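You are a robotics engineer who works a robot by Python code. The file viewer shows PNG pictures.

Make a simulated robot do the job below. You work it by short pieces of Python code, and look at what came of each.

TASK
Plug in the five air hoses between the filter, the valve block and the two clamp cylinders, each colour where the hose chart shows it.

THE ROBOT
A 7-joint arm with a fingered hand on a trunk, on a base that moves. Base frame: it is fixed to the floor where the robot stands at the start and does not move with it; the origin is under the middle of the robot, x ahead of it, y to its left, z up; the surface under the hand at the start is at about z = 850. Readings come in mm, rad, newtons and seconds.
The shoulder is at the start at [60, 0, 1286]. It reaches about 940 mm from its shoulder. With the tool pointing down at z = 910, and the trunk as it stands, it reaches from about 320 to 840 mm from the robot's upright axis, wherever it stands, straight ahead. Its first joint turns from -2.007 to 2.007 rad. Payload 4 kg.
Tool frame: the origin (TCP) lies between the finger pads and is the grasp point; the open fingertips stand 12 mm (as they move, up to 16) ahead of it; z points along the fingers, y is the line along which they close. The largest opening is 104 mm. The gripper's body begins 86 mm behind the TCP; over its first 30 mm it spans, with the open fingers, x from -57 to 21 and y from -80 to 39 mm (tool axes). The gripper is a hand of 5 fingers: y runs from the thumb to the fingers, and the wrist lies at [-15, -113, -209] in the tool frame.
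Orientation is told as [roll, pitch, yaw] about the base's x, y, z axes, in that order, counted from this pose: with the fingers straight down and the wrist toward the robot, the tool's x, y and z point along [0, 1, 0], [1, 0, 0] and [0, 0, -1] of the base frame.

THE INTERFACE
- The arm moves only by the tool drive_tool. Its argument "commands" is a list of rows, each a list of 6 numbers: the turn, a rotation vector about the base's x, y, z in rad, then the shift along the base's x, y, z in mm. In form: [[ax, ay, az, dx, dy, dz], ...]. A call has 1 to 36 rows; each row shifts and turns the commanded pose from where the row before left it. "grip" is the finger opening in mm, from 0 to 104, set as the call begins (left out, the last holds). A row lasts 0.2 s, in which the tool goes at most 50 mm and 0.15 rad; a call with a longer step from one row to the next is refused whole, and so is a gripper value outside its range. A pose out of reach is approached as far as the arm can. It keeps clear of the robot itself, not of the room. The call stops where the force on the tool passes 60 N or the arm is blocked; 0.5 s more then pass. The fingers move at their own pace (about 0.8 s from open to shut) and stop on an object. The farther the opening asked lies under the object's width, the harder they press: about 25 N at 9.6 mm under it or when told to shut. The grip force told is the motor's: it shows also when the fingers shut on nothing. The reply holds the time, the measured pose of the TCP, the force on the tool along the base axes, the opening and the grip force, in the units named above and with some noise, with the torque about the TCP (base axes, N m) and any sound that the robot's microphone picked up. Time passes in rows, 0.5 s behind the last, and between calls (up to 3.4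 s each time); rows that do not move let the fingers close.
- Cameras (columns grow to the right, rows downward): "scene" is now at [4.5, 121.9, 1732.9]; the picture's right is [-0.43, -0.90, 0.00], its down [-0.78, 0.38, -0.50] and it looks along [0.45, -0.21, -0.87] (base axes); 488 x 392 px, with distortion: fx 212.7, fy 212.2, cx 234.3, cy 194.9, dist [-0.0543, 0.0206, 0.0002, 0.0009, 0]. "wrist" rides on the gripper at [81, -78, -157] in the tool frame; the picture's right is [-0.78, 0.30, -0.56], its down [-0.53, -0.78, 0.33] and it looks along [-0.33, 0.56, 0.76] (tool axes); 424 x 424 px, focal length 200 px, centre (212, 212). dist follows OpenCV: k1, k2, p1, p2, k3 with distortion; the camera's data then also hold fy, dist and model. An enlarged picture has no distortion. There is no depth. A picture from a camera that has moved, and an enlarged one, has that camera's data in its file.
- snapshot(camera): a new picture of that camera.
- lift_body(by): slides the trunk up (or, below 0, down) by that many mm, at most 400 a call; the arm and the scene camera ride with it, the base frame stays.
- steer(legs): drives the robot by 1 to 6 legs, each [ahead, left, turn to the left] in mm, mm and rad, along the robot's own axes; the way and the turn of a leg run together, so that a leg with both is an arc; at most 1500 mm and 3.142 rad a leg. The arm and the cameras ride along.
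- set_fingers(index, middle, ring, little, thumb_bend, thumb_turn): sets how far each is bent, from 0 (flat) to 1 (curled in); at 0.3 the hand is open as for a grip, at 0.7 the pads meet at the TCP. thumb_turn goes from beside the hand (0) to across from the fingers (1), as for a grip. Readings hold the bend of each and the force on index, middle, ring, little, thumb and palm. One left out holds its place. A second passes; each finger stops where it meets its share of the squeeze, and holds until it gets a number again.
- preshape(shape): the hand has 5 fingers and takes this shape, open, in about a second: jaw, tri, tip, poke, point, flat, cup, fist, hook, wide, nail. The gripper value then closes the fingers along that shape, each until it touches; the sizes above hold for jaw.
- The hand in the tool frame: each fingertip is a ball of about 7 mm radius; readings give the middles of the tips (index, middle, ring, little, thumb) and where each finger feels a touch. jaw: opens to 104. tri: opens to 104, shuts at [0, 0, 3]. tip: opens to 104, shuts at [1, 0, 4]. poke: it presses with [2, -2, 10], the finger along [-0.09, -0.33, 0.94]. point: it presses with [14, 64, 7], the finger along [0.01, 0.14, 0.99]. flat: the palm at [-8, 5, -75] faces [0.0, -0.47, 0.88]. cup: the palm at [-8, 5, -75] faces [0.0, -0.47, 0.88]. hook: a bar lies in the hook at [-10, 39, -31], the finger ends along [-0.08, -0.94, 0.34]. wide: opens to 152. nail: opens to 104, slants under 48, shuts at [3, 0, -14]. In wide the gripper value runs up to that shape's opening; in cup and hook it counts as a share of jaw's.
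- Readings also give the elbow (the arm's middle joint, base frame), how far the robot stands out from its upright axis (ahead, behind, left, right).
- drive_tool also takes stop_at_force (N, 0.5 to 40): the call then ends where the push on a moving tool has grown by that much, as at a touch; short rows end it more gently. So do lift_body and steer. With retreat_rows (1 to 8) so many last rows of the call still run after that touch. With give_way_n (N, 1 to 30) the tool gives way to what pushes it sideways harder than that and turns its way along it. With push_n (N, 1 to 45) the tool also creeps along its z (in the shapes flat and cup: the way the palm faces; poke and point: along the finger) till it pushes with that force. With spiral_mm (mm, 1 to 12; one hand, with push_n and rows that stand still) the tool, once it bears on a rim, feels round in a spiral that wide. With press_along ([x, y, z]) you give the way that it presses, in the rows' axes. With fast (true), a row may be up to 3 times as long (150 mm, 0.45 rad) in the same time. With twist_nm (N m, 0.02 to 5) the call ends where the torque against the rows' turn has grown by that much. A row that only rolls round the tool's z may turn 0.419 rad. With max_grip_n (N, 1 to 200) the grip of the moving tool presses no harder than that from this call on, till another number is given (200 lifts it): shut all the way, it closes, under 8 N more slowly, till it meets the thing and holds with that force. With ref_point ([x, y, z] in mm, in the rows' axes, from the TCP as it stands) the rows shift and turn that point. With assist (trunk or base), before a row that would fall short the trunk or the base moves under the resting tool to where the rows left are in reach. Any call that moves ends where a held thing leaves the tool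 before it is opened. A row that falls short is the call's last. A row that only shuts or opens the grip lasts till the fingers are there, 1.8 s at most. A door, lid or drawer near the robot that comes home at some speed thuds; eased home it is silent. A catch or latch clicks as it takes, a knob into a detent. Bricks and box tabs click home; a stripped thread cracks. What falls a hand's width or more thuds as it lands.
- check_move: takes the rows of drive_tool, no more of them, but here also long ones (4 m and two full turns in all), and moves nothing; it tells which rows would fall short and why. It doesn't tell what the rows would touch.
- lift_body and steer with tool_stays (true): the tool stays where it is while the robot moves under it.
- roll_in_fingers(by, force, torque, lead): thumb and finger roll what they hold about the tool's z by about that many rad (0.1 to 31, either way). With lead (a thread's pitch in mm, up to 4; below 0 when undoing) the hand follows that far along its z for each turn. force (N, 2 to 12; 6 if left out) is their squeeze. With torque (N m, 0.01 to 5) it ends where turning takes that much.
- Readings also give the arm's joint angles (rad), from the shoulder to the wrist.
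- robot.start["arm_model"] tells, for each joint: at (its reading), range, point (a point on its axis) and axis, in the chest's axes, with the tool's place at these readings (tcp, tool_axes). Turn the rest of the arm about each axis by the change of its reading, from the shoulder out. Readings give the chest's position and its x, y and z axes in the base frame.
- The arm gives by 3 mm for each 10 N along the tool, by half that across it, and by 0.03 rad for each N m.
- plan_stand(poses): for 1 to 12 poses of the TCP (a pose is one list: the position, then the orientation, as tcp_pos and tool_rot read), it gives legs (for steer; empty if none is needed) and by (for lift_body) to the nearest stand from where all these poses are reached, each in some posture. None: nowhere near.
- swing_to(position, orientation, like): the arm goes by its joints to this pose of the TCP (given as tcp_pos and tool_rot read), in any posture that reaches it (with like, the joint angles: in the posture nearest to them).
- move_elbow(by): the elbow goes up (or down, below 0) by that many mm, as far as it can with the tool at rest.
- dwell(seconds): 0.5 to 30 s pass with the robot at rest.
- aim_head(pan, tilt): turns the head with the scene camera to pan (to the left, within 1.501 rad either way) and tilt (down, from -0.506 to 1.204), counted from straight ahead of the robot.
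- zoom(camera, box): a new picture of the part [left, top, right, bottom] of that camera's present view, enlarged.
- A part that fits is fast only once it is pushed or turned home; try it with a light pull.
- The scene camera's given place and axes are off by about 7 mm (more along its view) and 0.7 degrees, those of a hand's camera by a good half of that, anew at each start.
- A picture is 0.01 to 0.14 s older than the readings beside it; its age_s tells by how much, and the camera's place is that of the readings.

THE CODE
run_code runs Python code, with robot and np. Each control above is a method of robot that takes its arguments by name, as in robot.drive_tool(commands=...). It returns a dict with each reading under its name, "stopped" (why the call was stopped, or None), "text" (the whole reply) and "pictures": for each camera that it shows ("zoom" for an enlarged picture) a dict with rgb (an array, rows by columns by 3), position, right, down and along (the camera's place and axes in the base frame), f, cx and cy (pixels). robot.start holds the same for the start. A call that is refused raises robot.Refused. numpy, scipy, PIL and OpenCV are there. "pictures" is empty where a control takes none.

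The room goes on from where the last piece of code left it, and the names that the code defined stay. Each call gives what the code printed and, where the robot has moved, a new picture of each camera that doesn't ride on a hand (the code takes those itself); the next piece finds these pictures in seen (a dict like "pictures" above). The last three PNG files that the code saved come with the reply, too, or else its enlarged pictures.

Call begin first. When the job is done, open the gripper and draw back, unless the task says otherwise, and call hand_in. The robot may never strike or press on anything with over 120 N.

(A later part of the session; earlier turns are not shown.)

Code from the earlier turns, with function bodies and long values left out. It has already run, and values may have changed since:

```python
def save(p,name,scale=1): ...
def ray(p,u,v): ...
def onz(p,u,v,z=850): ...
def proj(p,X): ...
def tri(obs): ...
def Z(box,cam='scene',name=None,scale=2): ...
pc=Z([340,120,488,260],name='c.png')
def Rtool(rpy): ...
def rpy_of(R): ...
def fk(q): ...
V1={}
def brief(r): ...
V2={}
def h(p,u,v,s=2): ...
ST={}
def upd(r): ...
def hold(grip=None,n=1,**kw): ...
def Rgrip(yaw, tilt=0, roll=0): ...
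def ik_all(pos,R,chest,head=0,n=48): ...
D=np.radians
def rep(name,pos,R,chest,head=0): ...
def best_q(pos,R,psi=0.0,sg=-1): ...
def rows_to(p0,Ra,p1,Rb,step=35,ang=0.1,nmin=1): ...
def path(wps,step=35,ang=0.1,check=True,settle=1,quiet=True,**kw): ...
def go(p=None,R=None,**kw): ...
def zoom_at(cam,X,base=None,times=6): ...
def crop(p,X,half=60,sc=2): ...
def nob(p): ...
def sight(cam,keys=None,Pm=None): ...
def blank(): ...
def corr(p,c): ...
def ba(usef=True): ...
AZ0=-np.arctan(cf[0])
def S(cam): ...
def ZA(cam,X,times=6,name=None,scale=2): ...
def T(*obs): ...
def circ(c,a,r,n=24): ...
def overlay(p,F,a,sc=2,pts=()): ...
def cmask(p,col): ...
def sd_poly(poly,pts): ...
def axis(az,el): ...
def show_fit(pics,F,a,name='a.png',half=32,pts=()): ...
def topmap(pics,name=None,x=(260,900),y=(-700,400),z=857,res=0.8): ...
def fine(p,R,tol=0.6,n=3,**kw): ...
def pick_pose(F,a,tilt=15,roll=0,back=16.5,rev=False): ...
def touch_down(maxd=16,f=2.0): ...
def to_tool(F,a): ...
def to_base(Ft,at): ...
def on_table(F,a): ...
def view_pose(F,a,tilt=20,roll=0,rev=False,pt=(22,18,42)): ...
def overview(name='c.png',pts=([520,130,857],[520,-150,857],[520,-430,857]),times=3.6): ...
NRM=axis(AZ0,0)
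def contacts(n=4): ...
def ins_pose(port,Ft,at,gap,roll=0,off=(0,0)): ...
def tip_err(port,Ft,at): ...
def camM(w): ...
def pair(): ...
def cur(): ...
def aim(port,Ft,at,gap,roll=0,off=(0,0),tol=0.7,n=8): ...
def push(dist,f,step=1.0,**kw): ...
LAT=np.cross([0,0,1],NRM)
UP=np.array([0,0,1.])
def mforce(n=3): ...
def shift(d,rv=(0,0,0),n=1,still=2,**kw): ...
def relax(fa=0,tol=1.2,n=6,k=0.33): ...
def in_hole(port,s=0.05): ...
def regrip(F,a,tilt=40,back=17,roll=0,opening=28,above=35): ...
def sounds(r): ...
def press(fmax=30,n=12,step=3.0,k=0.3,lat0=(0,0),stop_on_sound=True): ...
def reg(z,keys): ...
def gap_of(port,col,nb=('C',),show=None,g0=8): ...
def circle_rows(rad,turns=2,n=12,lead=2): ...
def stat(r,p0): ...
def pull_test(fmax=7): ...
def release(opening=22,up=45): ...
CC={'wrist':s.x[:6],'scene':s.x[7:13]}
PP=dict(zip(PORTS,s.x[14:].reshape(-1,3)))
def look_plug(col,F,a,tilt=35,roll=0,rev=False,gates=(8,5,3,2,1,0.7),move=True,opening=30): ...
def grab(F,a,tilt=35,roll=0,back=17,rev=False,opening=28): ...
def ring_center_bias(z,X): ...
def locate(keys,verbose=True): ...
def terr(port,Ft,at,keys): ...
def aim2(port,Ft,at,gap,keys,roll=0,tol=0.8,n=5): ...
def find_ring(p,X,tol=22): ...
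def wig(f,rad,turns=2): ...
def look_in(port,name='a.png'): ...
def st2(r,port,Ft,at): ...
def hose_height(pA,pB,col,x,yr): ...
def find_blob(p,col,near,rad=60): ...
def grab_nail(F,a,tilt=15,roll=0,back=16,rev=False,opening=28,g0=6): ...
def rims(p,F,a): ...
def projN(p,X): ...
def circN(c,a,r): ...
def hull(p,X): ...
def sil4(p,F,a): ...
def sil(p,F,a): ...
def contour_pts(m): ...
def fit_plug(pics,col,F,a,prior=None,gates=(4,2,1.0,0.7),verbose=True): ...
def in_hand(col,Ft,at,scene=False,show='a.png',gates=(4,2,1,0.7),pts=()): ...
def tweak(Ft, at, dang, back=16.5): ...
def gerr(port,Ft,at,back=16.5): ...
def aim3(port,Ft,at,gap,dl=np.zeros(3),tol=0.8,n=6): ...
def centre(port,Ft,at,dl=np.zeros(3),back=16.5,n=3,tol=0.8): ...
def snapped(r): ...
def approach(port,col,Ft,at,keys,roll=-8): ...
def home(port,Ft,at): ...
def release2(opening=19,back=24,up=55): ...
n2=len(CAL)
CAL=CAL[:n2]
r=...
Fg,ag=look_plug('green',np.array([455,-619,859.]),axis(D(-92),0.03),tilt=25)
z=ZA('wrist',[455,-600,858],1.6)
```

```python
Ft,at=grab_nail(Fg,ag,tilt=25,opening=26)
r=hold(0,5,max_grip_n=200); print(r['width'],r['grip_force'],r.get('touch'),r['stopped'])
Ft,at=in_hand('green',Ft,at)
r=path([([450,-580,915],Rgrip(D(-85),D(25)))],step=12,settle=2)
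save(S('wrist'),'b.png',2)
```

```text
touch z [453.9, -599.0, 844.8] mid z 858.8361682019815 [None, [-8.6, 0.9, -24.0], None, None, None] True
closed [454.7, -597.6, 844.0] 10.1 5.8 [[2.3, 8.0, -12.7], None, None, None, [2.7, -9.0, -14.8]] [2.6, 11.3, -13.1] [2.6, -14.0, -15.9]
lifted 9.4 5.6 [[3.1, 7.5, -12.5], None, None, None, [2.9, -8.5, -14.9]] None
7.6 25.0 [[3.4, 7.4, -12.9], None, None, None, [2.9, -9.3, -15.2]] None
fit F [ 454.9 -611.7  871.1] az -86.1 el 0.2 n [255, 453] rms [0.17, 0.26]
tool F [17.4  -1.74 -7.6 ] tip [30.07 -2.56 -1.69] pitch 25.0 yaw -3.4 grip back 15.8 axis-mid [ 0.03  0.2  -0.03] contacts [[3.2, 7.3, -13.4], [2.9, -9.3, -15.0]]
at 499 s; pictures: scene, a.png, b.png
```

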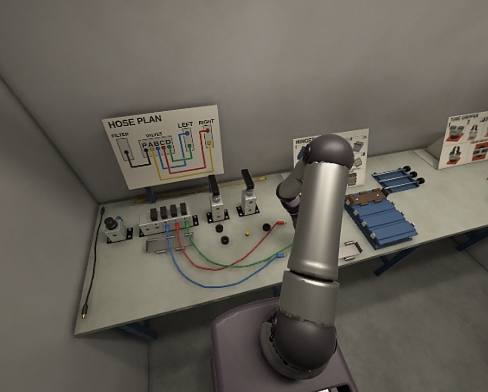

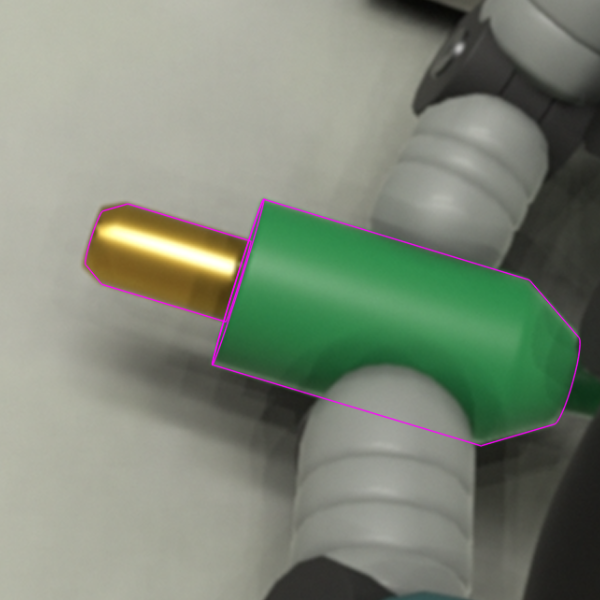

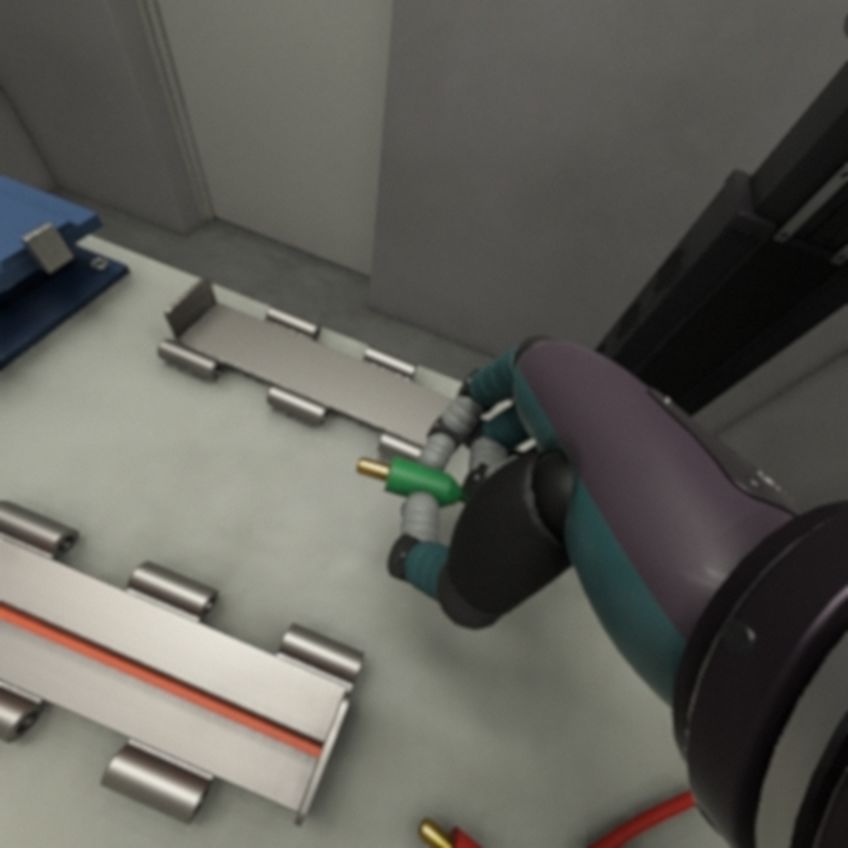

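```python
r=path([([480,-520,990],Rgrip(D(-65),D(25))),([530,-400,1040],Rgrip(D(-30),D(25))),([560,-280,1030],Rgrip(D(-5),D(25)))],step=20,ang=0.08,settle=2); brief(r)
ZA('scene',[480,-250,857],2.2,'a.png')
r=path([([575,-218,950],Rgrip(AZ0,D(25)))],step=15,settle=2); brief(r)
ZA('scene',[480,-250,857],2.2,'b.png')
save(S('wrist'),'c.png',2)
```

```text
off by 4.0 0.008
t:504.9 | stopped:None | tcp_pos:[559.5, -281.6, 1030.1] | tool_rot:[0.429, -0.001, -1.656] | force:[-0.3, -0.1, 0.2] | ft_torque:[-0.04, -0.05, -0.04] | width:7.5 | grip_force:25.0 | finger forces:[24.2, 0.0, 0.0, 0.1, 24.3, 0.1] | joint angles:[-0.047, 0.658, 0.417, 1.969, 1.864, -1.084, -0.002] | elbow:[321.5, -296.8, 1502.8] | robot x, y, heading:[47.9, -306.0, -0.007] | chest position:[48.9, -304.4, 1225.0]
  >> mean force: [-0.13, -0.24, -0.18]
  >> touch: [[4.4, 7.0, -12.7], -, -, -, [4.1, -8.1, -14.0]]
  >> joints allow a turn about the tool's z of: [4.189, -6.283]
t:504.9 | stopped:None | tcp_pos:[559.5, -281.6, 1030.1] | tool_rot:[0.429, -0.001, -1.656] | force:[-0.3, -0.1, 0.2] | ft_torque:[-0.04, -0.05, -0.04] | width:7.5 | grip_force:25.0 | finger forces:[24.2, 0.0, 0.0, 0.1, 24.3, 0.1] | joint angles:[-0.047, 0.658, 0.417, 1.969, 1.864, -1.084, -0.002] | elbow:[321.5, -296.8, 1502.8] | robot x, y, heading:[47.9, -306.0, -0.007] | chest position:[48.9, -304.4, 1225.0]
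  >> mean force: [-0.13, -0.24, -0.18]
  >> touch: [[4.4, 7.0, -12.7], -, -, -, [4.1, -8.1, -14.0]]
  >> joints allow a turn about the tool's z of: [4.189, -6.283]
t:506.8 | stopped:None | tcp_pos:[576.6, -214.8, 949.3] | tool_rot:[0.44, -0.003, -1.536] | force:[-0.8, -0.1, -0.8] | ft_torque:[-0.04, 0.04, 0.01] | width:7.5 | grip_force:24.5 | finger forces:[24.2, 0.1, 0.0, 0.0, 24.2, 0.0] | joint angles:[-0.202, 0.915, 0.384, 1.848, 1.71, -1.077, 0.152] | elbow:[380.2, -253.8, 1437.3] | robot x, y, heading:[47.9, -306.0, -0.007] | chest position:[49.1, -304.0, 1225.0]
  >> mean force: [0.43, 0.25, 0.27]
  >> touch: [[4.5, 6.9, -12.7], -, -, -, [3.5, -9.6, -15.5]]
  >> joints allow a turn about the tool's z of: [4.014, -6.283]
at 507 s; pictures: scene, a.png, b.png, c.png
```

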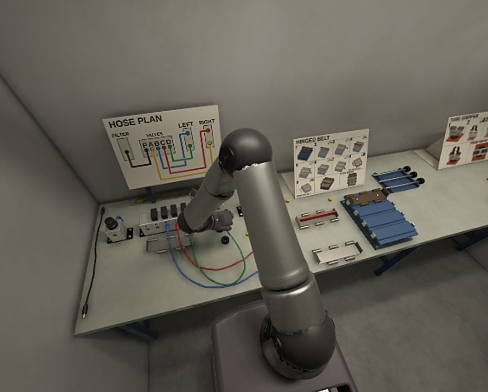

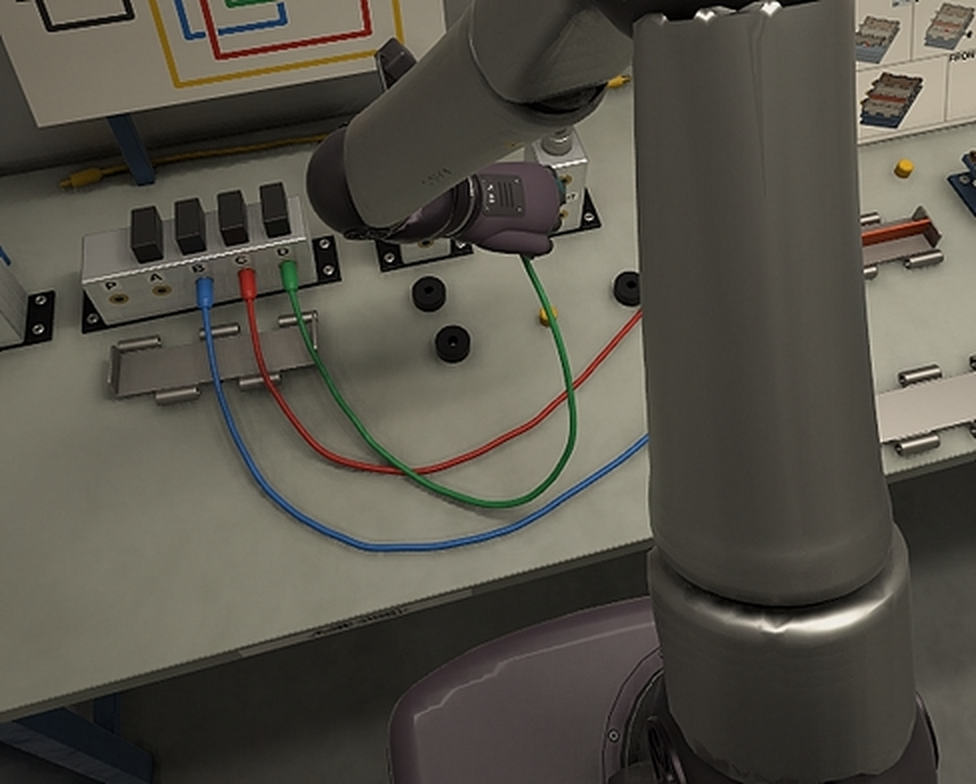

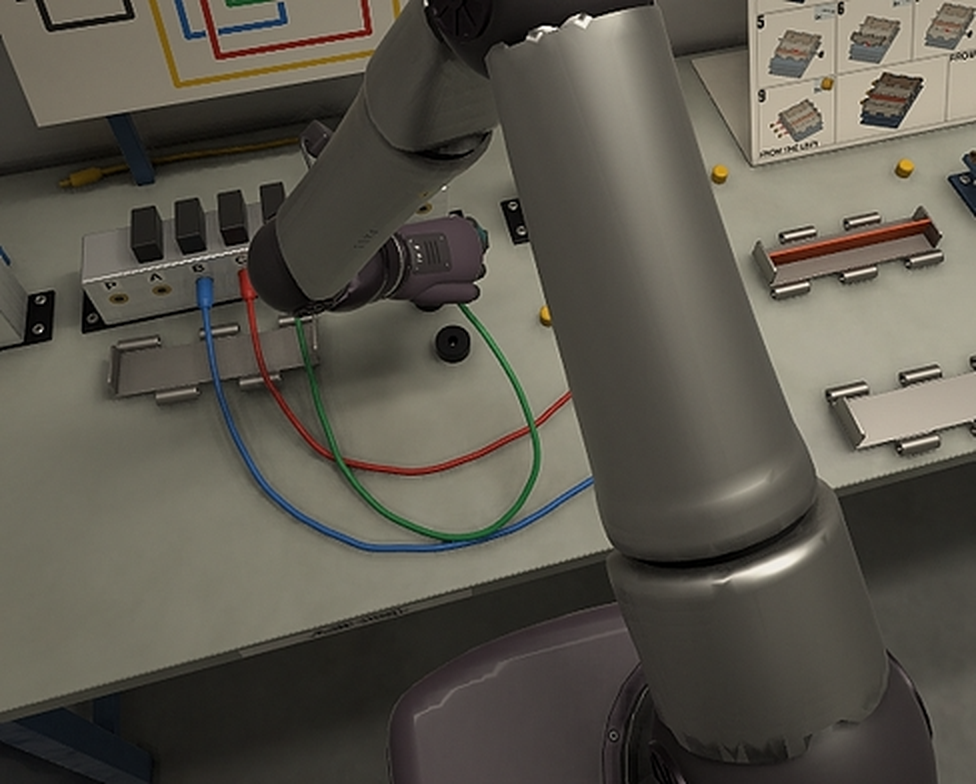

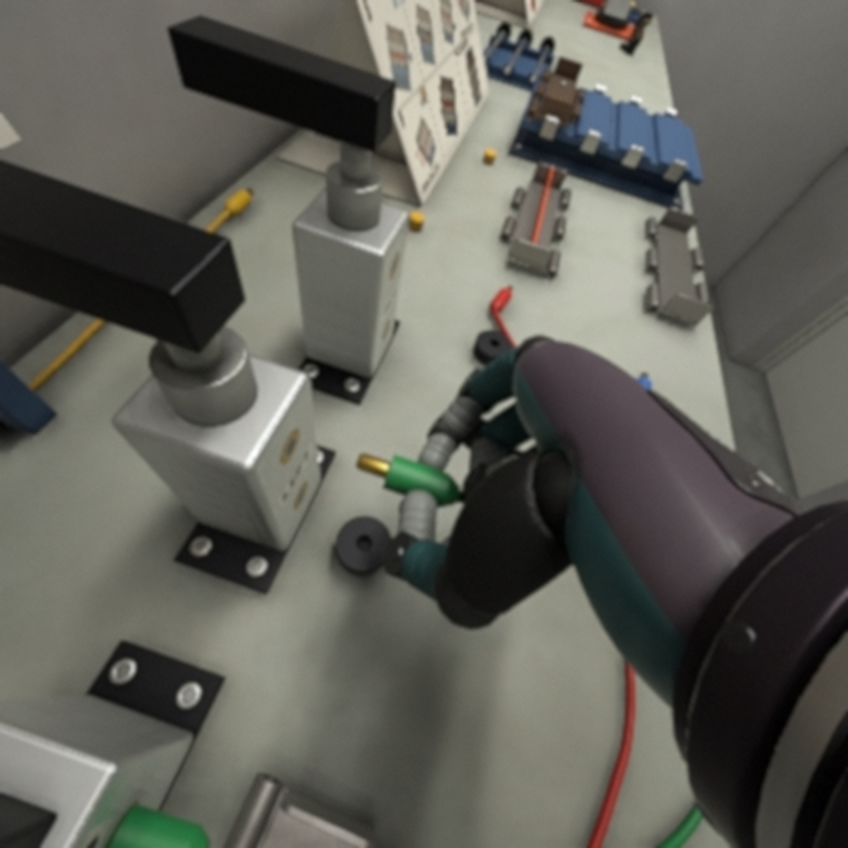

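```python
Ft,at=in_hand('green',Ft,at)
Ft,at,dl=approach('LL','green',Ft,at,['LL','LU','RL','RU'],roll=-3)
```

```text
fit F [ 589.6 -214.1  963.3] az 2.1 el 1.4 n [259, 410] rms [0.2, 0.35]
tool F [18.32 -0.79 -7.89] tip [31.11 -0.78 -2.21] pitch 23.9 yaw 0.0 grip back 15.7 axis-mid [ 0.03  0.17 -0.08] contacts [[3.9, 7.2, -13.2], [4.0, -9.1, -15.2]]
located ['LL', 'LU', 'RU'] [ 0.69 -0.21  1.01] [-1.6 -0.6 -5. ] res 0.16
fit F [ 604.2 -214.4  894.8] az 5.4 el 3.1 n [255, 444] rms [0.26, 0.26]
tool F [18.69 -1.59 -8.47] tip [31.76 -2.31 -3.51] pitch 20.8 yaw -2.9 grip back 16.2 axis-mid [-0.05  0.24  0.17] contacts [[3.8, 6.9, -13.7], [3.5, -8.9, -15.1]]
located ['LL', 'LU'] [ 0.27 -0.75 -0.51] [-1.1  0.8 -0.1] res 0.08
aim3 3 [-0.57  0.38  0.07]
push 11 free [-4.3, -0.7, -0.4] [0.01, -0.1, -0.01] w 8.1 25.4 [[3.7, 7.4, -14.0], None, None, None, [2.6, -9.4, -15.2]] []
F -4.3 -0.5 -0.4 T [0.01, -0.1, -0.01] tip [ 4.12  1.18 -1.3 ] g 25.4 [3.7, 7.4, -14.0] [2.6, -9.4, -15.2] []
dl [ 0.48 -0.48  0.25] G [-26.38   1.2   -1.36]
at 519 s; pictures: scene, b.png, a.png
```

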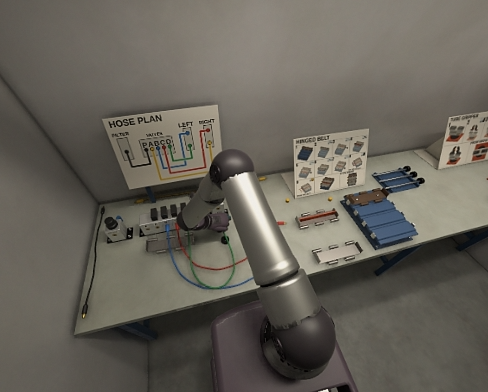

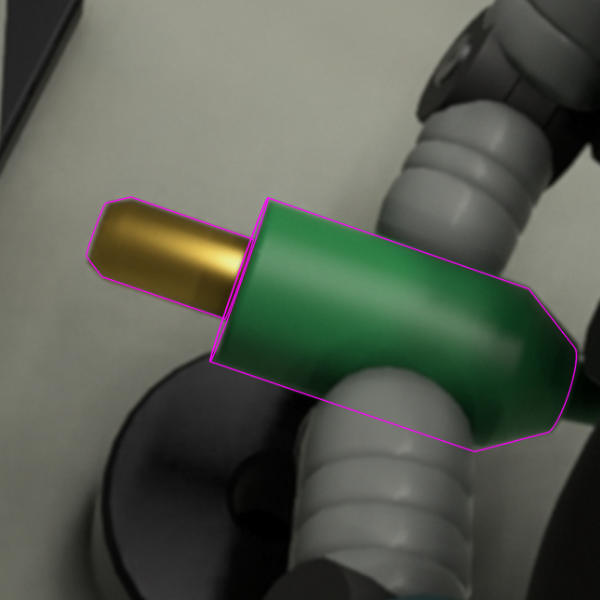

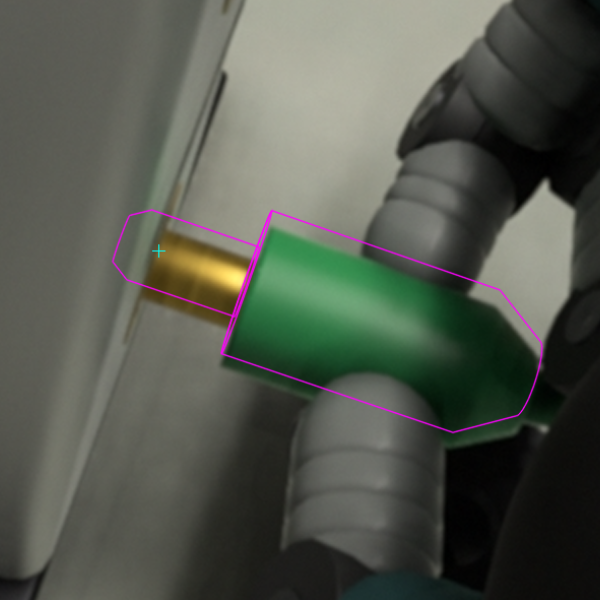

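```python
ok=home('LL',Ft,at); print(ok)
if ok:
    pull_test(); release2(opening=21,up=70)
    go([540,-260,1000],Rgrip(D(30),D(25)),settle=2)
    ZA('wrist',PP['LL']-NRM*15,3,'b.png')
```

```text
F -9.8 -1.3 0.5 T [0.0, -0.17, 0.03] tip [ 9.89  0.22 -0.85] g 25.3 [3.1, 7.1, -13.9] [2.9, -9.3, -14.9] []
F -16.3 -1.7 -0.5 T [0.01, -0.28, 0.02] tip [15.92 -1.62 -1.99] g 25.1 [3.2, 7.5, -13.8] [2.1, -8.8, -14.1] ['heard: snap']
True
relaxed [-0.45  0.79  0.5 ] [-0.04, -0.02, 0.14]
pull 9.3 N, moved -1.8 []
relaxed [-0.34  0.34 -0.36] [0.03, -0.01, 0.0]
open [-0.4, 0.23, 0.09] [0.0, 0.0, 0.0, 0.0, 0.1, 0.0] 21.7
[-0.1, 0.2, 0.1] [0.0, 0.0, 0.0, 0.1, 0.0, 0.0]
at 547 s; pictures: scene, a.png, b.png
```

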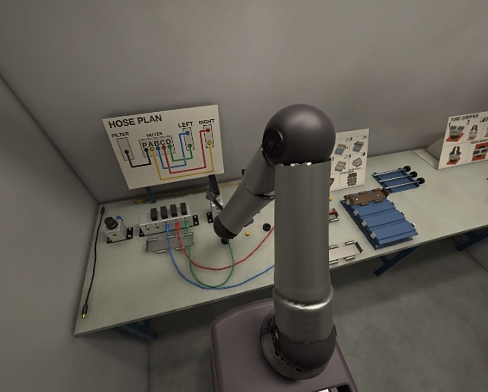

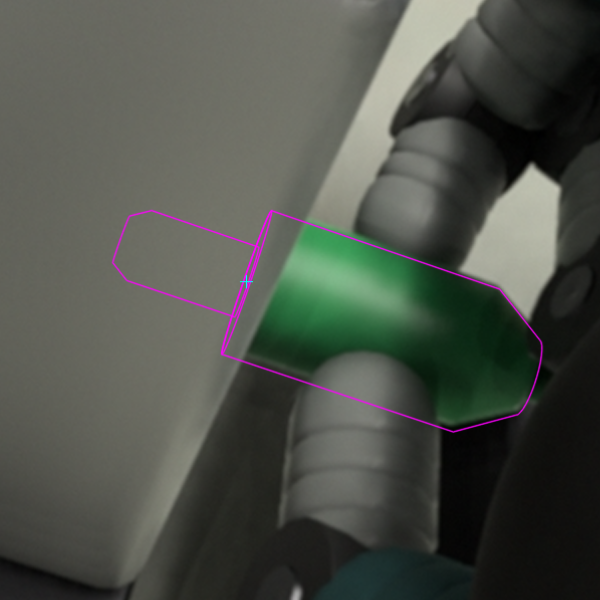

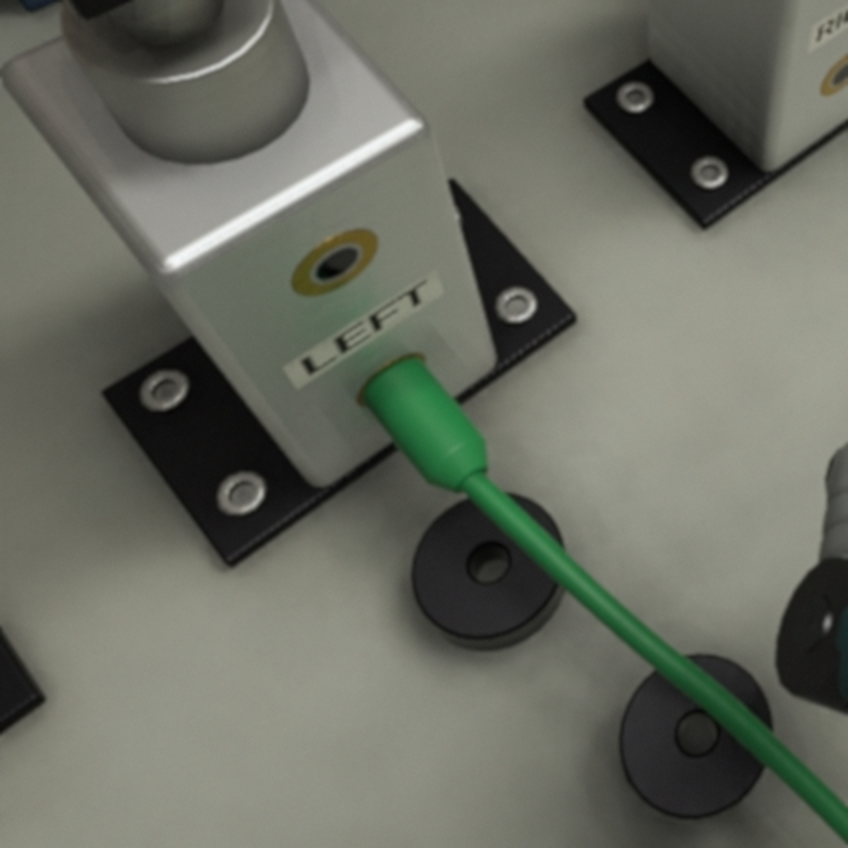

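```python
r=path([([470,-380,990],Rgrip(D(-40),D(25))),([430,-410,960],Rgrip(D(-95),D(25)))],settle=2)
z=ZA('wrist',[412,-440,858],2.0); topmap([z],'b.png',x=(300,520),y=(-560,-340),res=0.3)
C=find_blob(z,'blue',None); print(C)
Fb,ab=look_plug('blue',C+axis(D(-98),0)*14,axis(D(-98),0.03),tilt=25)
```

```text
[ 385.7  -431.82  858.5 ]
fit F [ 383.5 -447.7  858.7] az -95.7 el 1.3 n [102, 283] rms [0.35, 0.22]
at 554 s; pictures: scene, b.png, a.png
```

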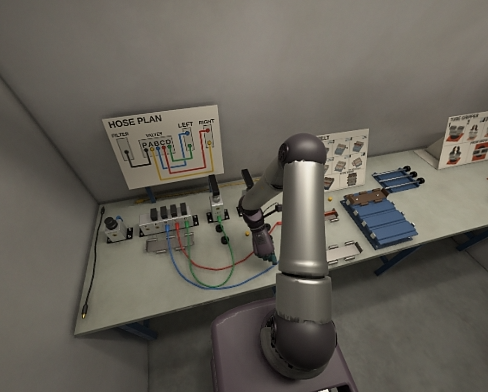

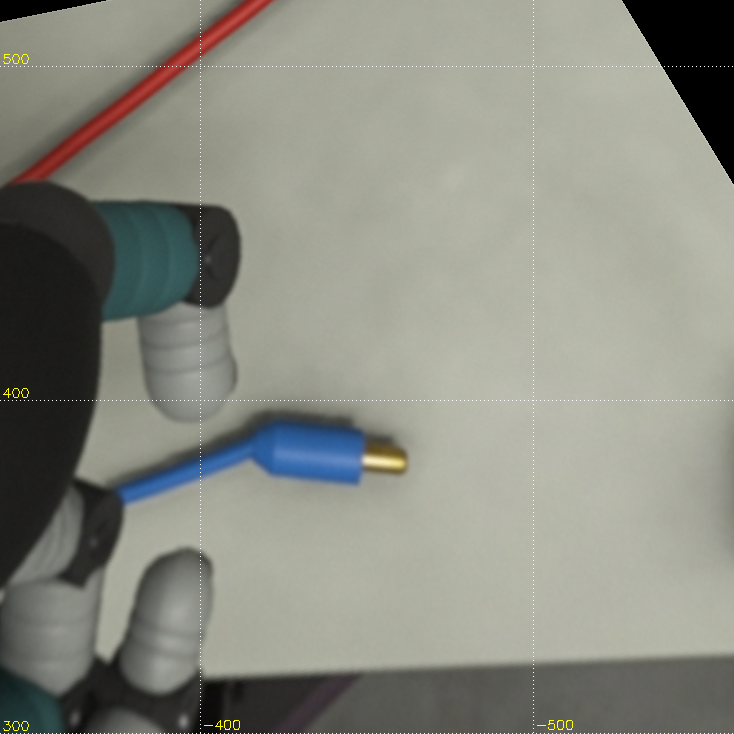

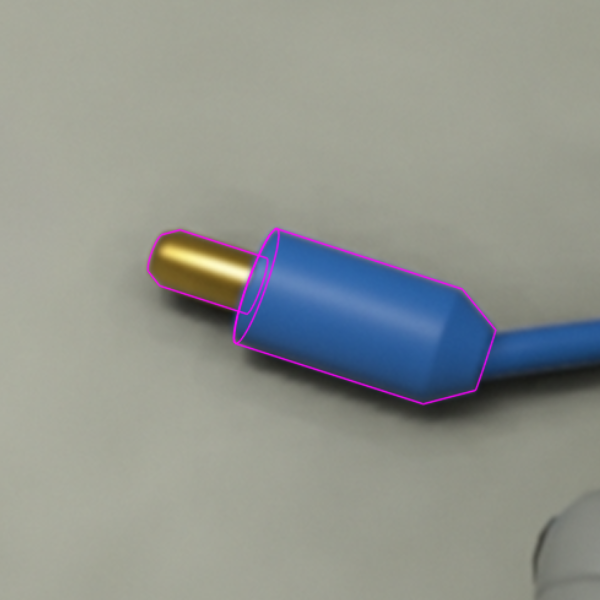

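```python
Ft,at=grab_nail(Fb,ab,tilt=25,opening=26)
r=hold(0,5,max_grip_n=200); print(r['width'],r['grip_force'],r.get('touch'),r['stopped'])
Ft,at=in_hand('blue',Ft,at)
r=path([([400,-425,920],Rgrip(D(-80),D(25))),([480,-370,990],Rgrip(D(-40),D(25))),([550,-280,1000],Rgrip(D(-8),D(25))),([570,-216,960],Rgrip(AZ0,D(25)))],step=20,ang=0.08,settle=2); brief(r)
ZA('scene',[480,-250,857],2.2,'b.png')
Ft,at=in_hand('blue',Ft,at)
```

```text
off by 4.4 0.005
t:556.2 | stopped:None | tcp_pos:[386.8, -434.4, 852.5] | tool_rot:[0.434, 0.0, 3.046] | force:[0.0, 0.0, -0.1] | ft_torque:[-0.01, -0.01, -0.02] | width:25.6 | grip_force:0.0 | finger forces:[0.0, 0.0, 0.0, 0.1, 0.0, 0.0] | joint angles:[0.286, 1.145, 0.232, 1.766, 2.484, -1.079, 0.689] | elbow:[412.8, -398.8, 1367.9] | robot x, y, heading:[47.9, -306.0, -0.007] | chest position:[48.8, -304.6, 1224.9]
  >> mean force: [0.29, 0.0, -0.41]
  >> joints allow a turn about the tool's z of: [2.618, -6.283]
touch z [383.4, -436.8, 843.5] mid z 859.0379536776629 None True
closed [383.3, -435.6, 843.5] 8.4 5.8 [[3.2, 6.1, -12.3], None, None, None, [3.7, -10.0, -14.6]] [4.0, 10.2, -12.2] [2.8, -15.8, -14.8]
lifted 7.9 6.0 [[3.9, 5.6, -12.9], None, None, None, [3.1, -9.8, -15.2]] None
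6.0 25.5 [[4.6, 7.0, -13.1], None, None, None, [2.8, -9.7, -15.2]] None
fit F [ 384.2 -446.2  871.6] az -95.8 el -2.1 n [246, 452] rms [0.22, 0.22]
tool F [15.81 -1.64 -8.62] tip [28.32 -1.54 -2.34] pitch 26.7 yaw 0.4 grip back 13.8 axis-mid [ 0.26  0.35 -0.53] contacts [[3.4, 5.5, -13.3], [3.0, -9.7, -15.2]]
t:571.7 | stopped:None | tcp_pos:[569.8, -215.1, 960.3] | tool_rot:[0.443, -0.002, -1.539] | force:[0.9, -0.1, -0.3] | ft_torque:[0.01, -0.01, 0.02] | width:6.0 | grip_force:25.2 | finger forces:[25.7, 0.0, 0.0, 0.0, 25.6, 0.1] | joint angles:[-0.173, 0.888, 0.428, 1.876, 1.707, -1.105, 0.155] | elbow:[373.8, -259.7, 1443.7] | robot x, y, heading:[47.9, -306.0, -0.007] | chest position:[50.7, -303.1, 1224.1]
  >> mean force: [0.45, 0.19, -0.47]
  >> touch: [[2.9, 6.1, -12.9], -, -, -, [2.9, -10.7, -15.7]]
  >> joints allow a turn about the tool's z of: [4.014, -6.283]
fit F [ 581.7 -213.5  974.8] az 0.2 el -1.5 n [242, 420] rms [0.25, 0.38]
tool F [15.84 -1.4  -8.27] tip [28.32 -0.99 -1.94] pitch 26.9 yaw 1.7 grip back 14.1 axis-mid [ 0.29  0.18 -0.58] contacts [[2.9, 6.3, -13.0], [3.0, -10.3, -15.2]]
at 573 s; pictures: scene, b.png, a.png
```

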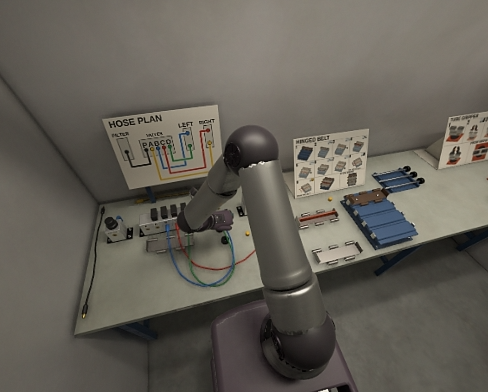

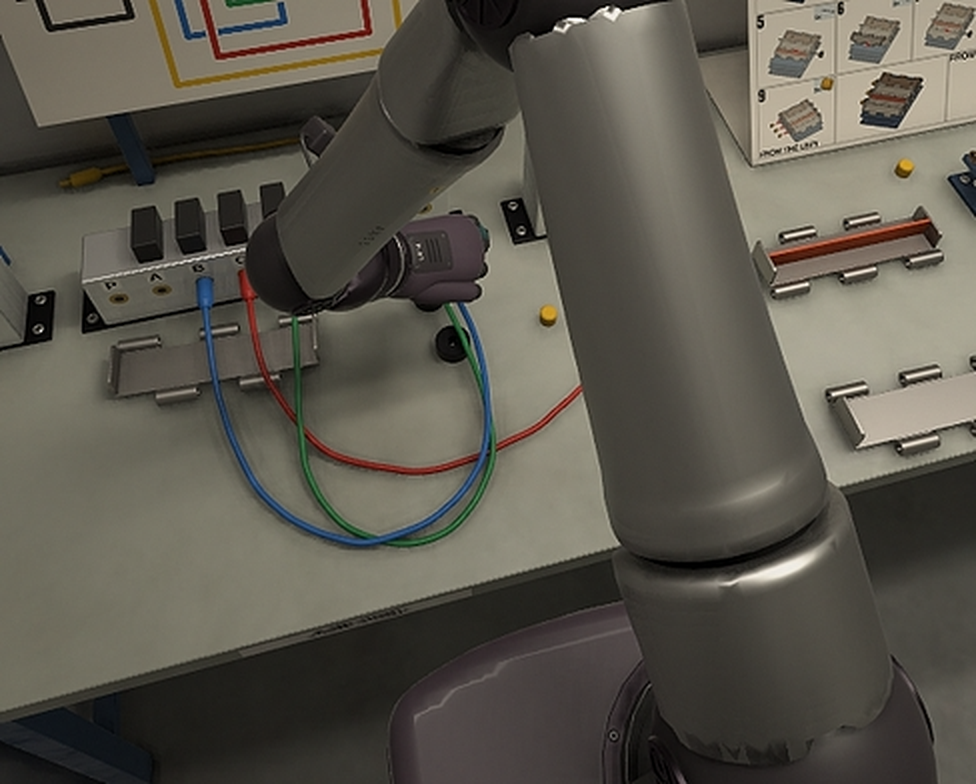

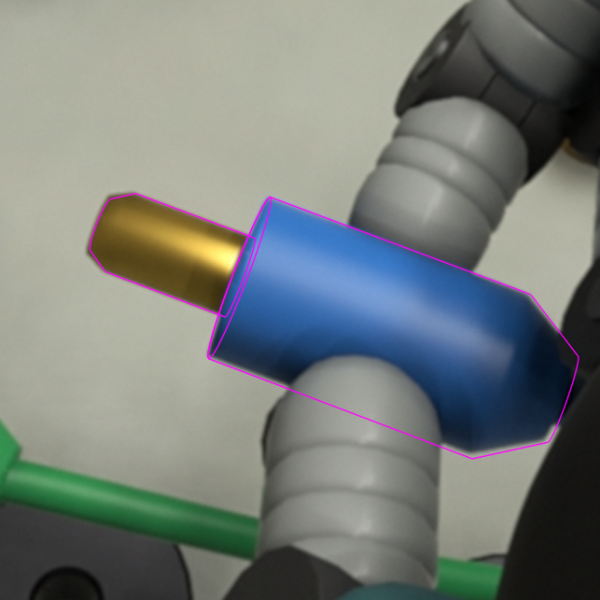

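```python
def home(port,Ft,at):
    r=wig(10,1.8,1); st2(r,port,Ft,at)
    for i in range(3):
        if snapped(r) or tip_err(port,Ft,at)[0]>17.5 or r['stopped'] or r['width']<3: break
        r=wig(16,2.8); st2(r,port,Ft,at)
    look_in(port); return snapped(r)
Ft,at,dl=approach('LU','blue',Ft,at,['LU','RL','RU'],roll=0)
```

```text
located ['LU'] [ 0.42 -0.16  0.24] [ 0. -0. -0.] res 0.01
fit F [ 603.8 -214.5  949.8] az 3.0 el 0.6 n [243, 441] rms [0.25, 0.36]
tool F [15.83 -1.23 -7.9 ] tip [28.4  -1.   -1.73] pitch 26.2 yaw 0.9 grip back 14.0 axis-mid [ 0.17  0.24 -0.36] contacts [[3.2, 6.1, -12.5], [3.0, -9.5, -14.9]]
located ['LU'] [ 0.82 -0.35  0.42] [ 0.  -0.  -0.1] res 0.01
aim3 5 [-0.34 -0.23  0.51]
push 11 stop [-1.3, -1.2, -0.2] [0.04, -0.05, -0.05] w 6.0 25.0 [[3.5, 5.7, -12.9], None, None, None, [3.4, -10.4, -14.2]] []
F -1.3 -1.1 -0.2 T [0.04, -0.05, -0.05] tip [ 5.17 -0.25 -1.33] g 25.0 [3.5, 5.7, -12.9] [3.4, -10.4, -14.2] ["stopped in row 11: the force on the tool changed by as much as was asked; the commanded pose now lies on the row's line, as far along as the tool got"]
dl [ 0.62 -0.26  0.33] G [-25.33  -0.09  -1.39]
at 585 s; pictures: scene, b.png, a.png
```

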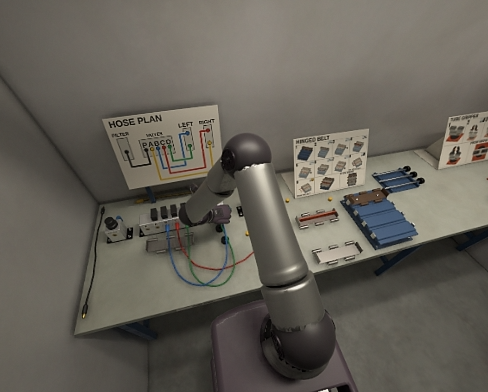

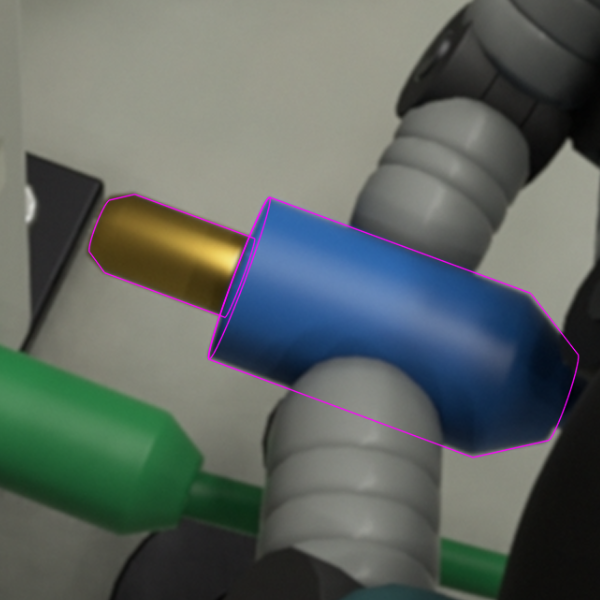

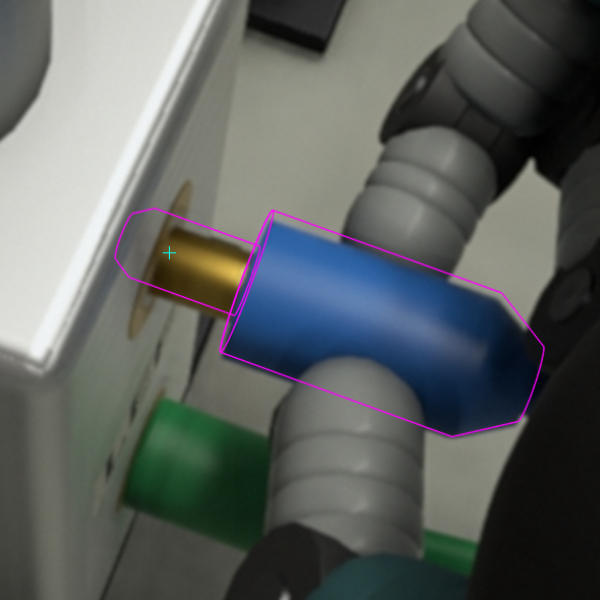

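```python
shift(-LAT*0.5+UP*0.8)
ok=home('LU',Ft,at); print(ok)
if ok:
    pull_test(); release2(opening=21,up=60)
    go([540,-270,1040],Rgrip(D(35),D(25)),settle=2)
    ZA('wrist',PP['LU']-NRM*15-UP*20,3,'b.png')
```

```text
F -10.0 -2.3 -1.2 T [0.02, -0.11, -0.05] tip [ 8.87  0.81 -0.96] g 25.0 [3.8, 6.5, -13.6] [2.9, -10.1, -15.1] []
F -15.8 -2.9 -1.4 T [-0.01, -0.23, -0.04] tip [15.39 -0.72 -0.52] g 25.0 [4.3, 5.9, -12.8] [2.9, -10.5, -14.8] ['heard: snap']
True
relaxed [ 0.18  0.49 -1.75] [-0.03, -0.01, 0.05]
pull 9.0 N, moved -1.5 []
relaxed [-0.73  0.99 -0.36] [-0.01, -0.07, 0.01]
open [-0.54, 0.39, 0.36] [0.1, 1.2, 0.1, 0.0, 0.0, 0.0] 22.0
[0.1, 0.4, -0.7] [0.0, 0.0, 0.0, 0.0, 0.0, 0.0]
at 614 s; pictures: scene, a.png, b.png
```

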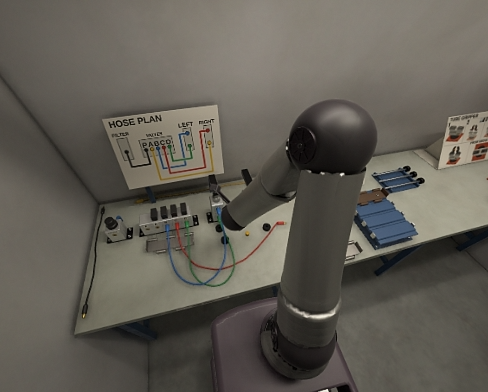

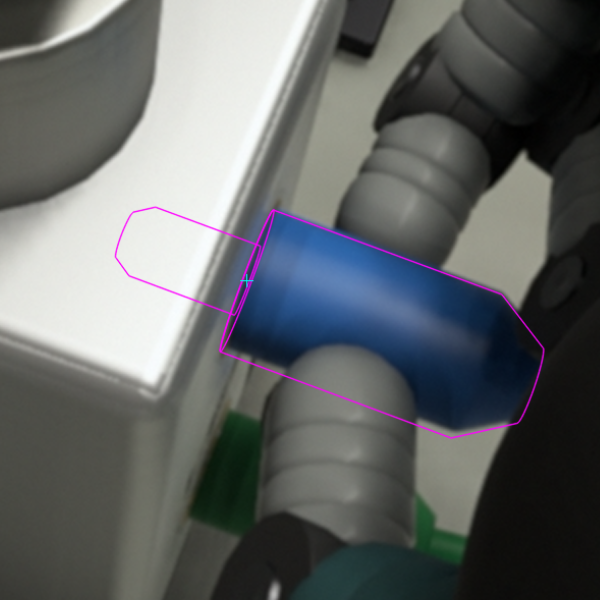

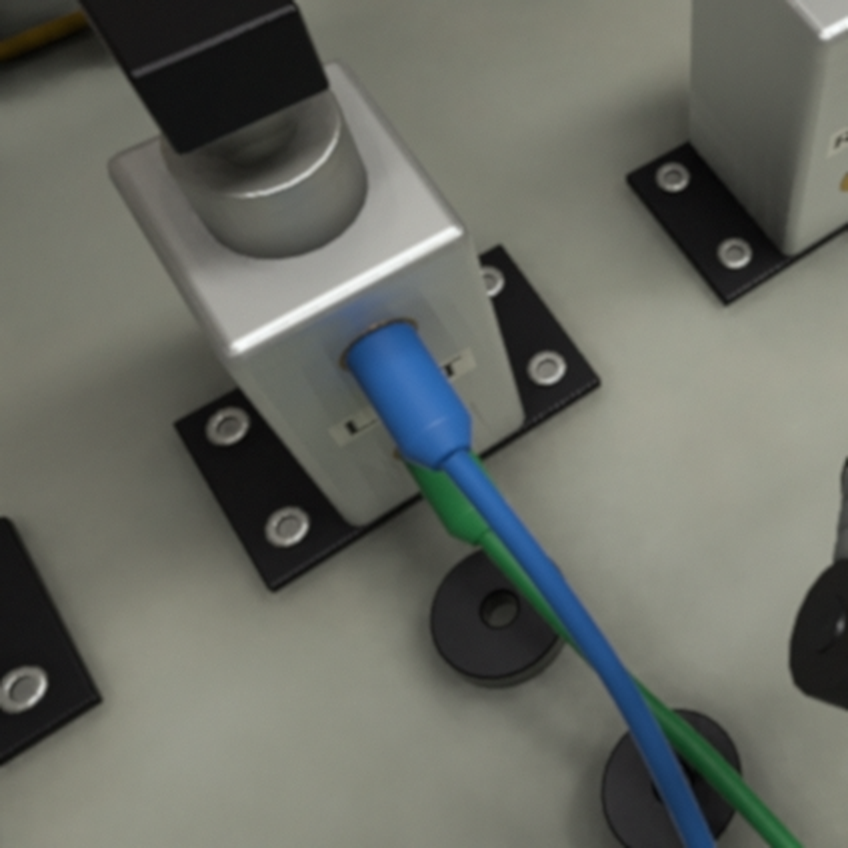

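```python
r=path([([520,-300,1120],Rgrip(D(80),D(5)))],settle=2); brief(r)
sA=ZA('scene',[800,-520,950],2.5,'a.png')
r=path([([600,-490,1120],Rgrip(D(95),D(0),D(-10)))],settle=3); brief(r)
wA=S('wrist'); save(wA,'b.png',2)
wB=ZA('wrist',[865,-490,858],3,'c.png')
```

```text
t:616.6 | stopped:None | tcp_pos:[519.2, -299.0, 1118.5] | tool_rot:[0.09, 0.0, -0.172] | force:[0.1, 0.5, 0.2] | ft_torque:[0.02, -0.01, -0.02] | width:23.4 | grip_force:0.1 | finger forces:[0.0, 0.0, 0.0, 0.0, 0.0, 0.0] | joint angles:[0.658, 0.155, 0.679, 2.225, 2.459, -0.18, -2.332] | elbow:[148.1, -339.2, 1572.3] | robot x, y, heading:[47.9, -306.0, -0.007] | chest position:[48.9, -304.2, 1223.7]
  >> mean force: [-0.14, 0.27, 0.09]
  >> joints allow a turn about the tool's z of: [5.76, 0.0]
off by 4.0 0.004
t:619.3 | stopped:None | tcp_pos:[604.5, -487.9, 1119.3] | tool_rot:[-0.001, -0.178, 0.081] | force:[-0.8, -0.3, 0.7] | ft_torque:[-0.03, 0.04, 0.03] | width:23.4 | grip_force:0.1 | finger forces:[0.0, 0.0, 0.0, 0.0, 0.1, 0.0] | joint angles:[1.443, 0.901, 1.295, 1.876, 1.93, -0.358, -2.824] | elbow:[140.9, -576.0, 1440.9] | robot x, y, heading:[47.9, -306.0, -0.007] | chest position:[48.2, -305.3, 1225.0]
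  >> mean force: [-0.05, -0.27, 0.25]
  >> joints allow a turn about the tool's z of: [0.175, 0.0]
t:619.3 | stopped:None | tcp_pos:[604.5, -487.9, 1119.3] | tool_rot:[-0.001, -0.178, 0.081] | force:[-0.8, -0.3, 0.7] | ft_torque:[-0.03, 0.04, 0.03] | width:23.4 | grip_force:0.1 | finger forces:[0.0, 0.0, 0.0, 0.0, 0.1, 0.0] | joint angles:[1.443, 0.901, 1.295, 1.876, 1.93, -0.358, -2.824] | elbow:[140.9, -576.0, 1440.9] | robot x, y, heading:[47.9, -306.0, -0.007] | chest position:[48.2, -305.3, 1225.0]
  >> mean force: [-0.05, -0.27, 0.25]
  >> joints allow a turn about the tool's z of: [0.175, 0.0]
at 619 s; pictures: scene, a.png, b.png, c.png
```

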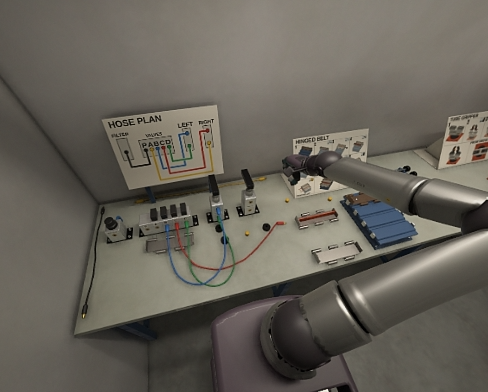

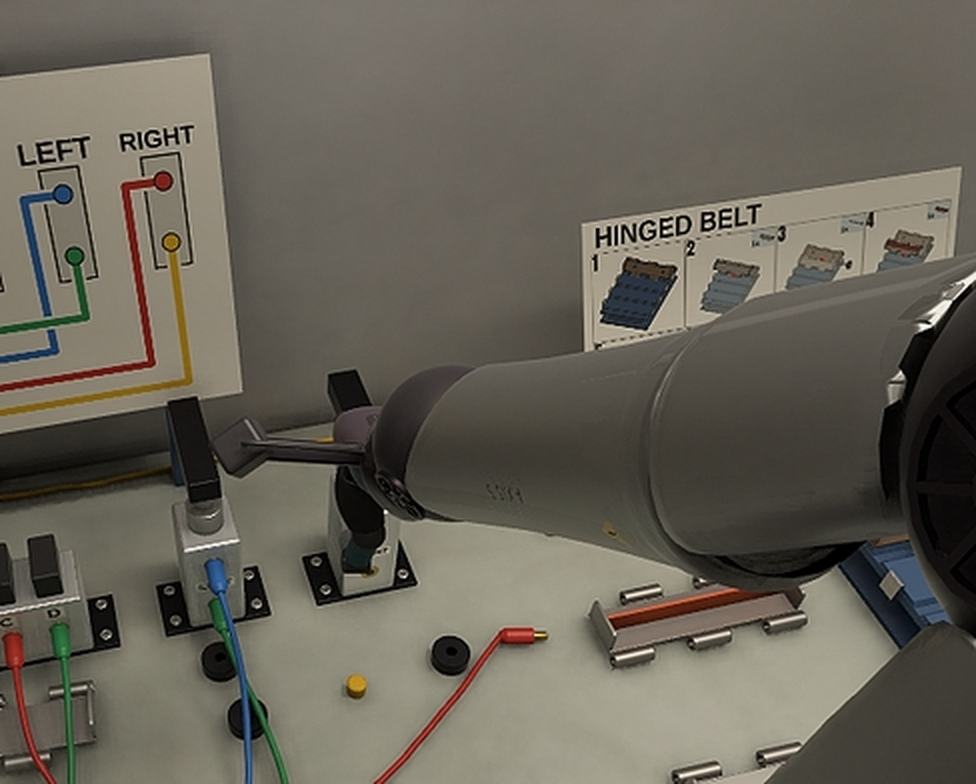

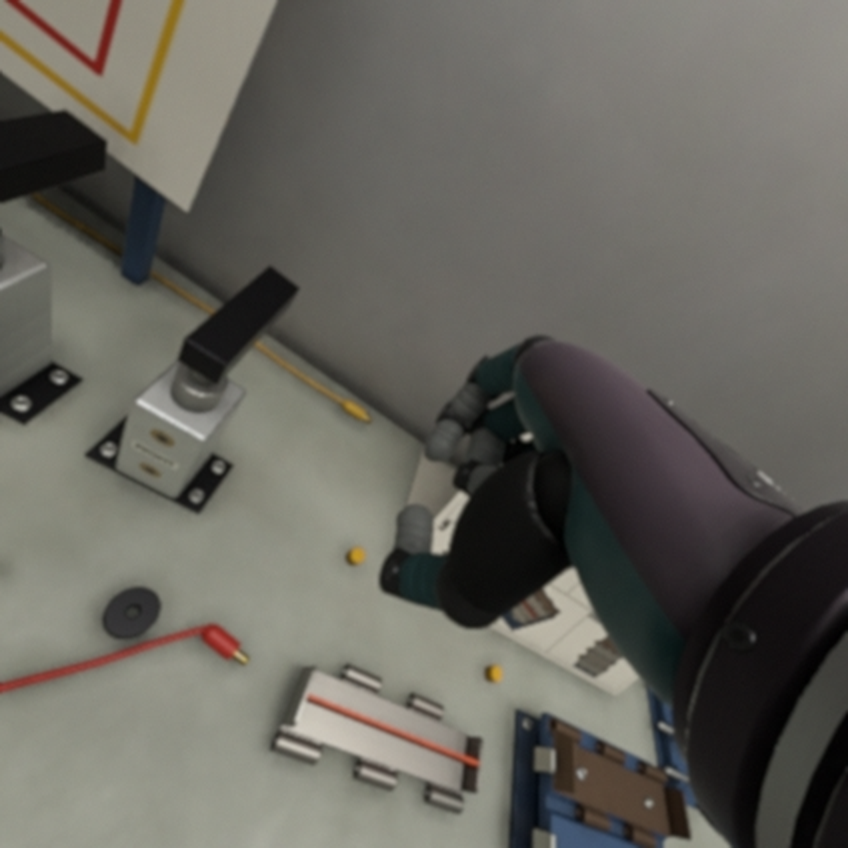

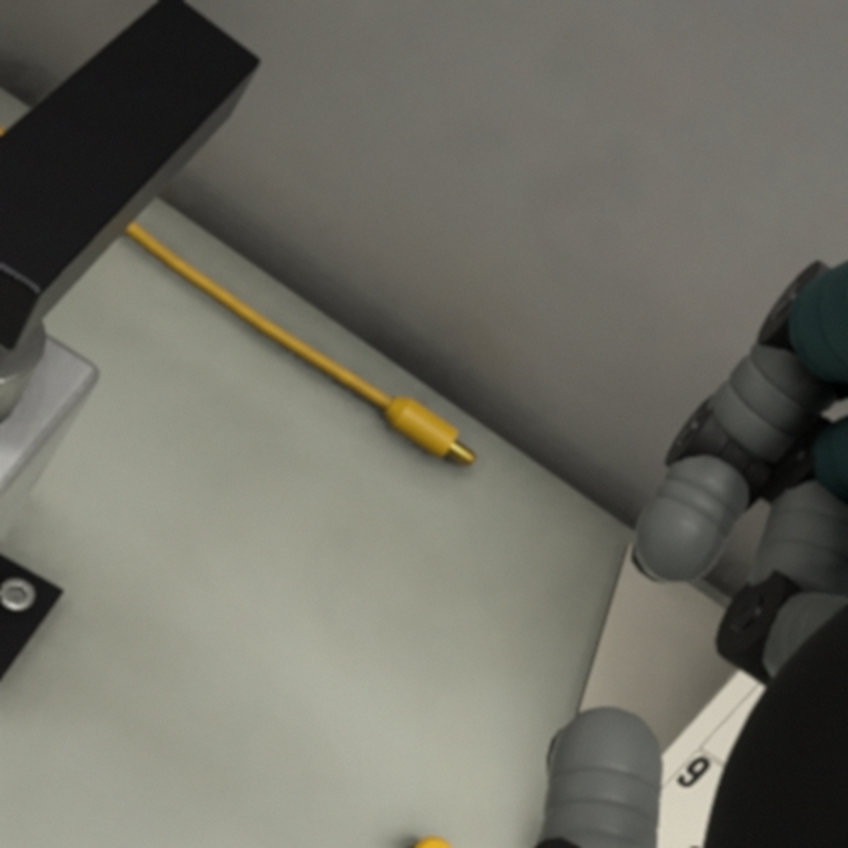

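```python
overview('a.png',pts=([600,50,857],[600,-250,857],[600,-550,857]))
print('plug F',onz(wB,*h(wB,452,446)[1:],858.5),'rear',onz(wB,*h(wB,391,405)[1:],858.5),'hose',onz(wB,*h(wB,130,228)[1:],854))
print('edge',onz(wB,*h(wB,160,198)[1:],850),onz(wB,*h(wB,630,529)[1:],850))
pcc=corr(pc,CC['scene'])
print('belt chart TL',T((pcc,440,58),(sA,582,224)),'TR',T((pcc,915,47),(sA,961,167)))
vc=corr(V2['chart'],CC['scene'])
print('plan TR',T((vc,896,66),(sA,209,54)),'BR',T((vc,821,658),(sA,242,392)))
sC=ZA('scene',[865,380,1000],3,'b.png')
save(V1['filt'],'c.png',2)
```

```text
plug F [ 863.83 -505.63  858.5 ] rear [ 861.98 -472.51  858.5 ] hose [ 859.56 -342.95  854.  ]
edge [ 887.62 -341.84  850.  ] [ 897.91 -607.53  850.  ]
belt chart TL (array([ 844.87, -609.95, 1115.27]), [0.0, 0.0]) TR (array([  861.46, -1027.04,  1116.24]), [0.3, 0.3])
plan TR (array([ 860.57, -263.9 , 1306.32]), [0.3, 0.3]) BR (array([ 781.93, -266.5 , 1017.98]), [0.5, 0.5])
at 619 s; pictures: a.png, b.png, c.png
```

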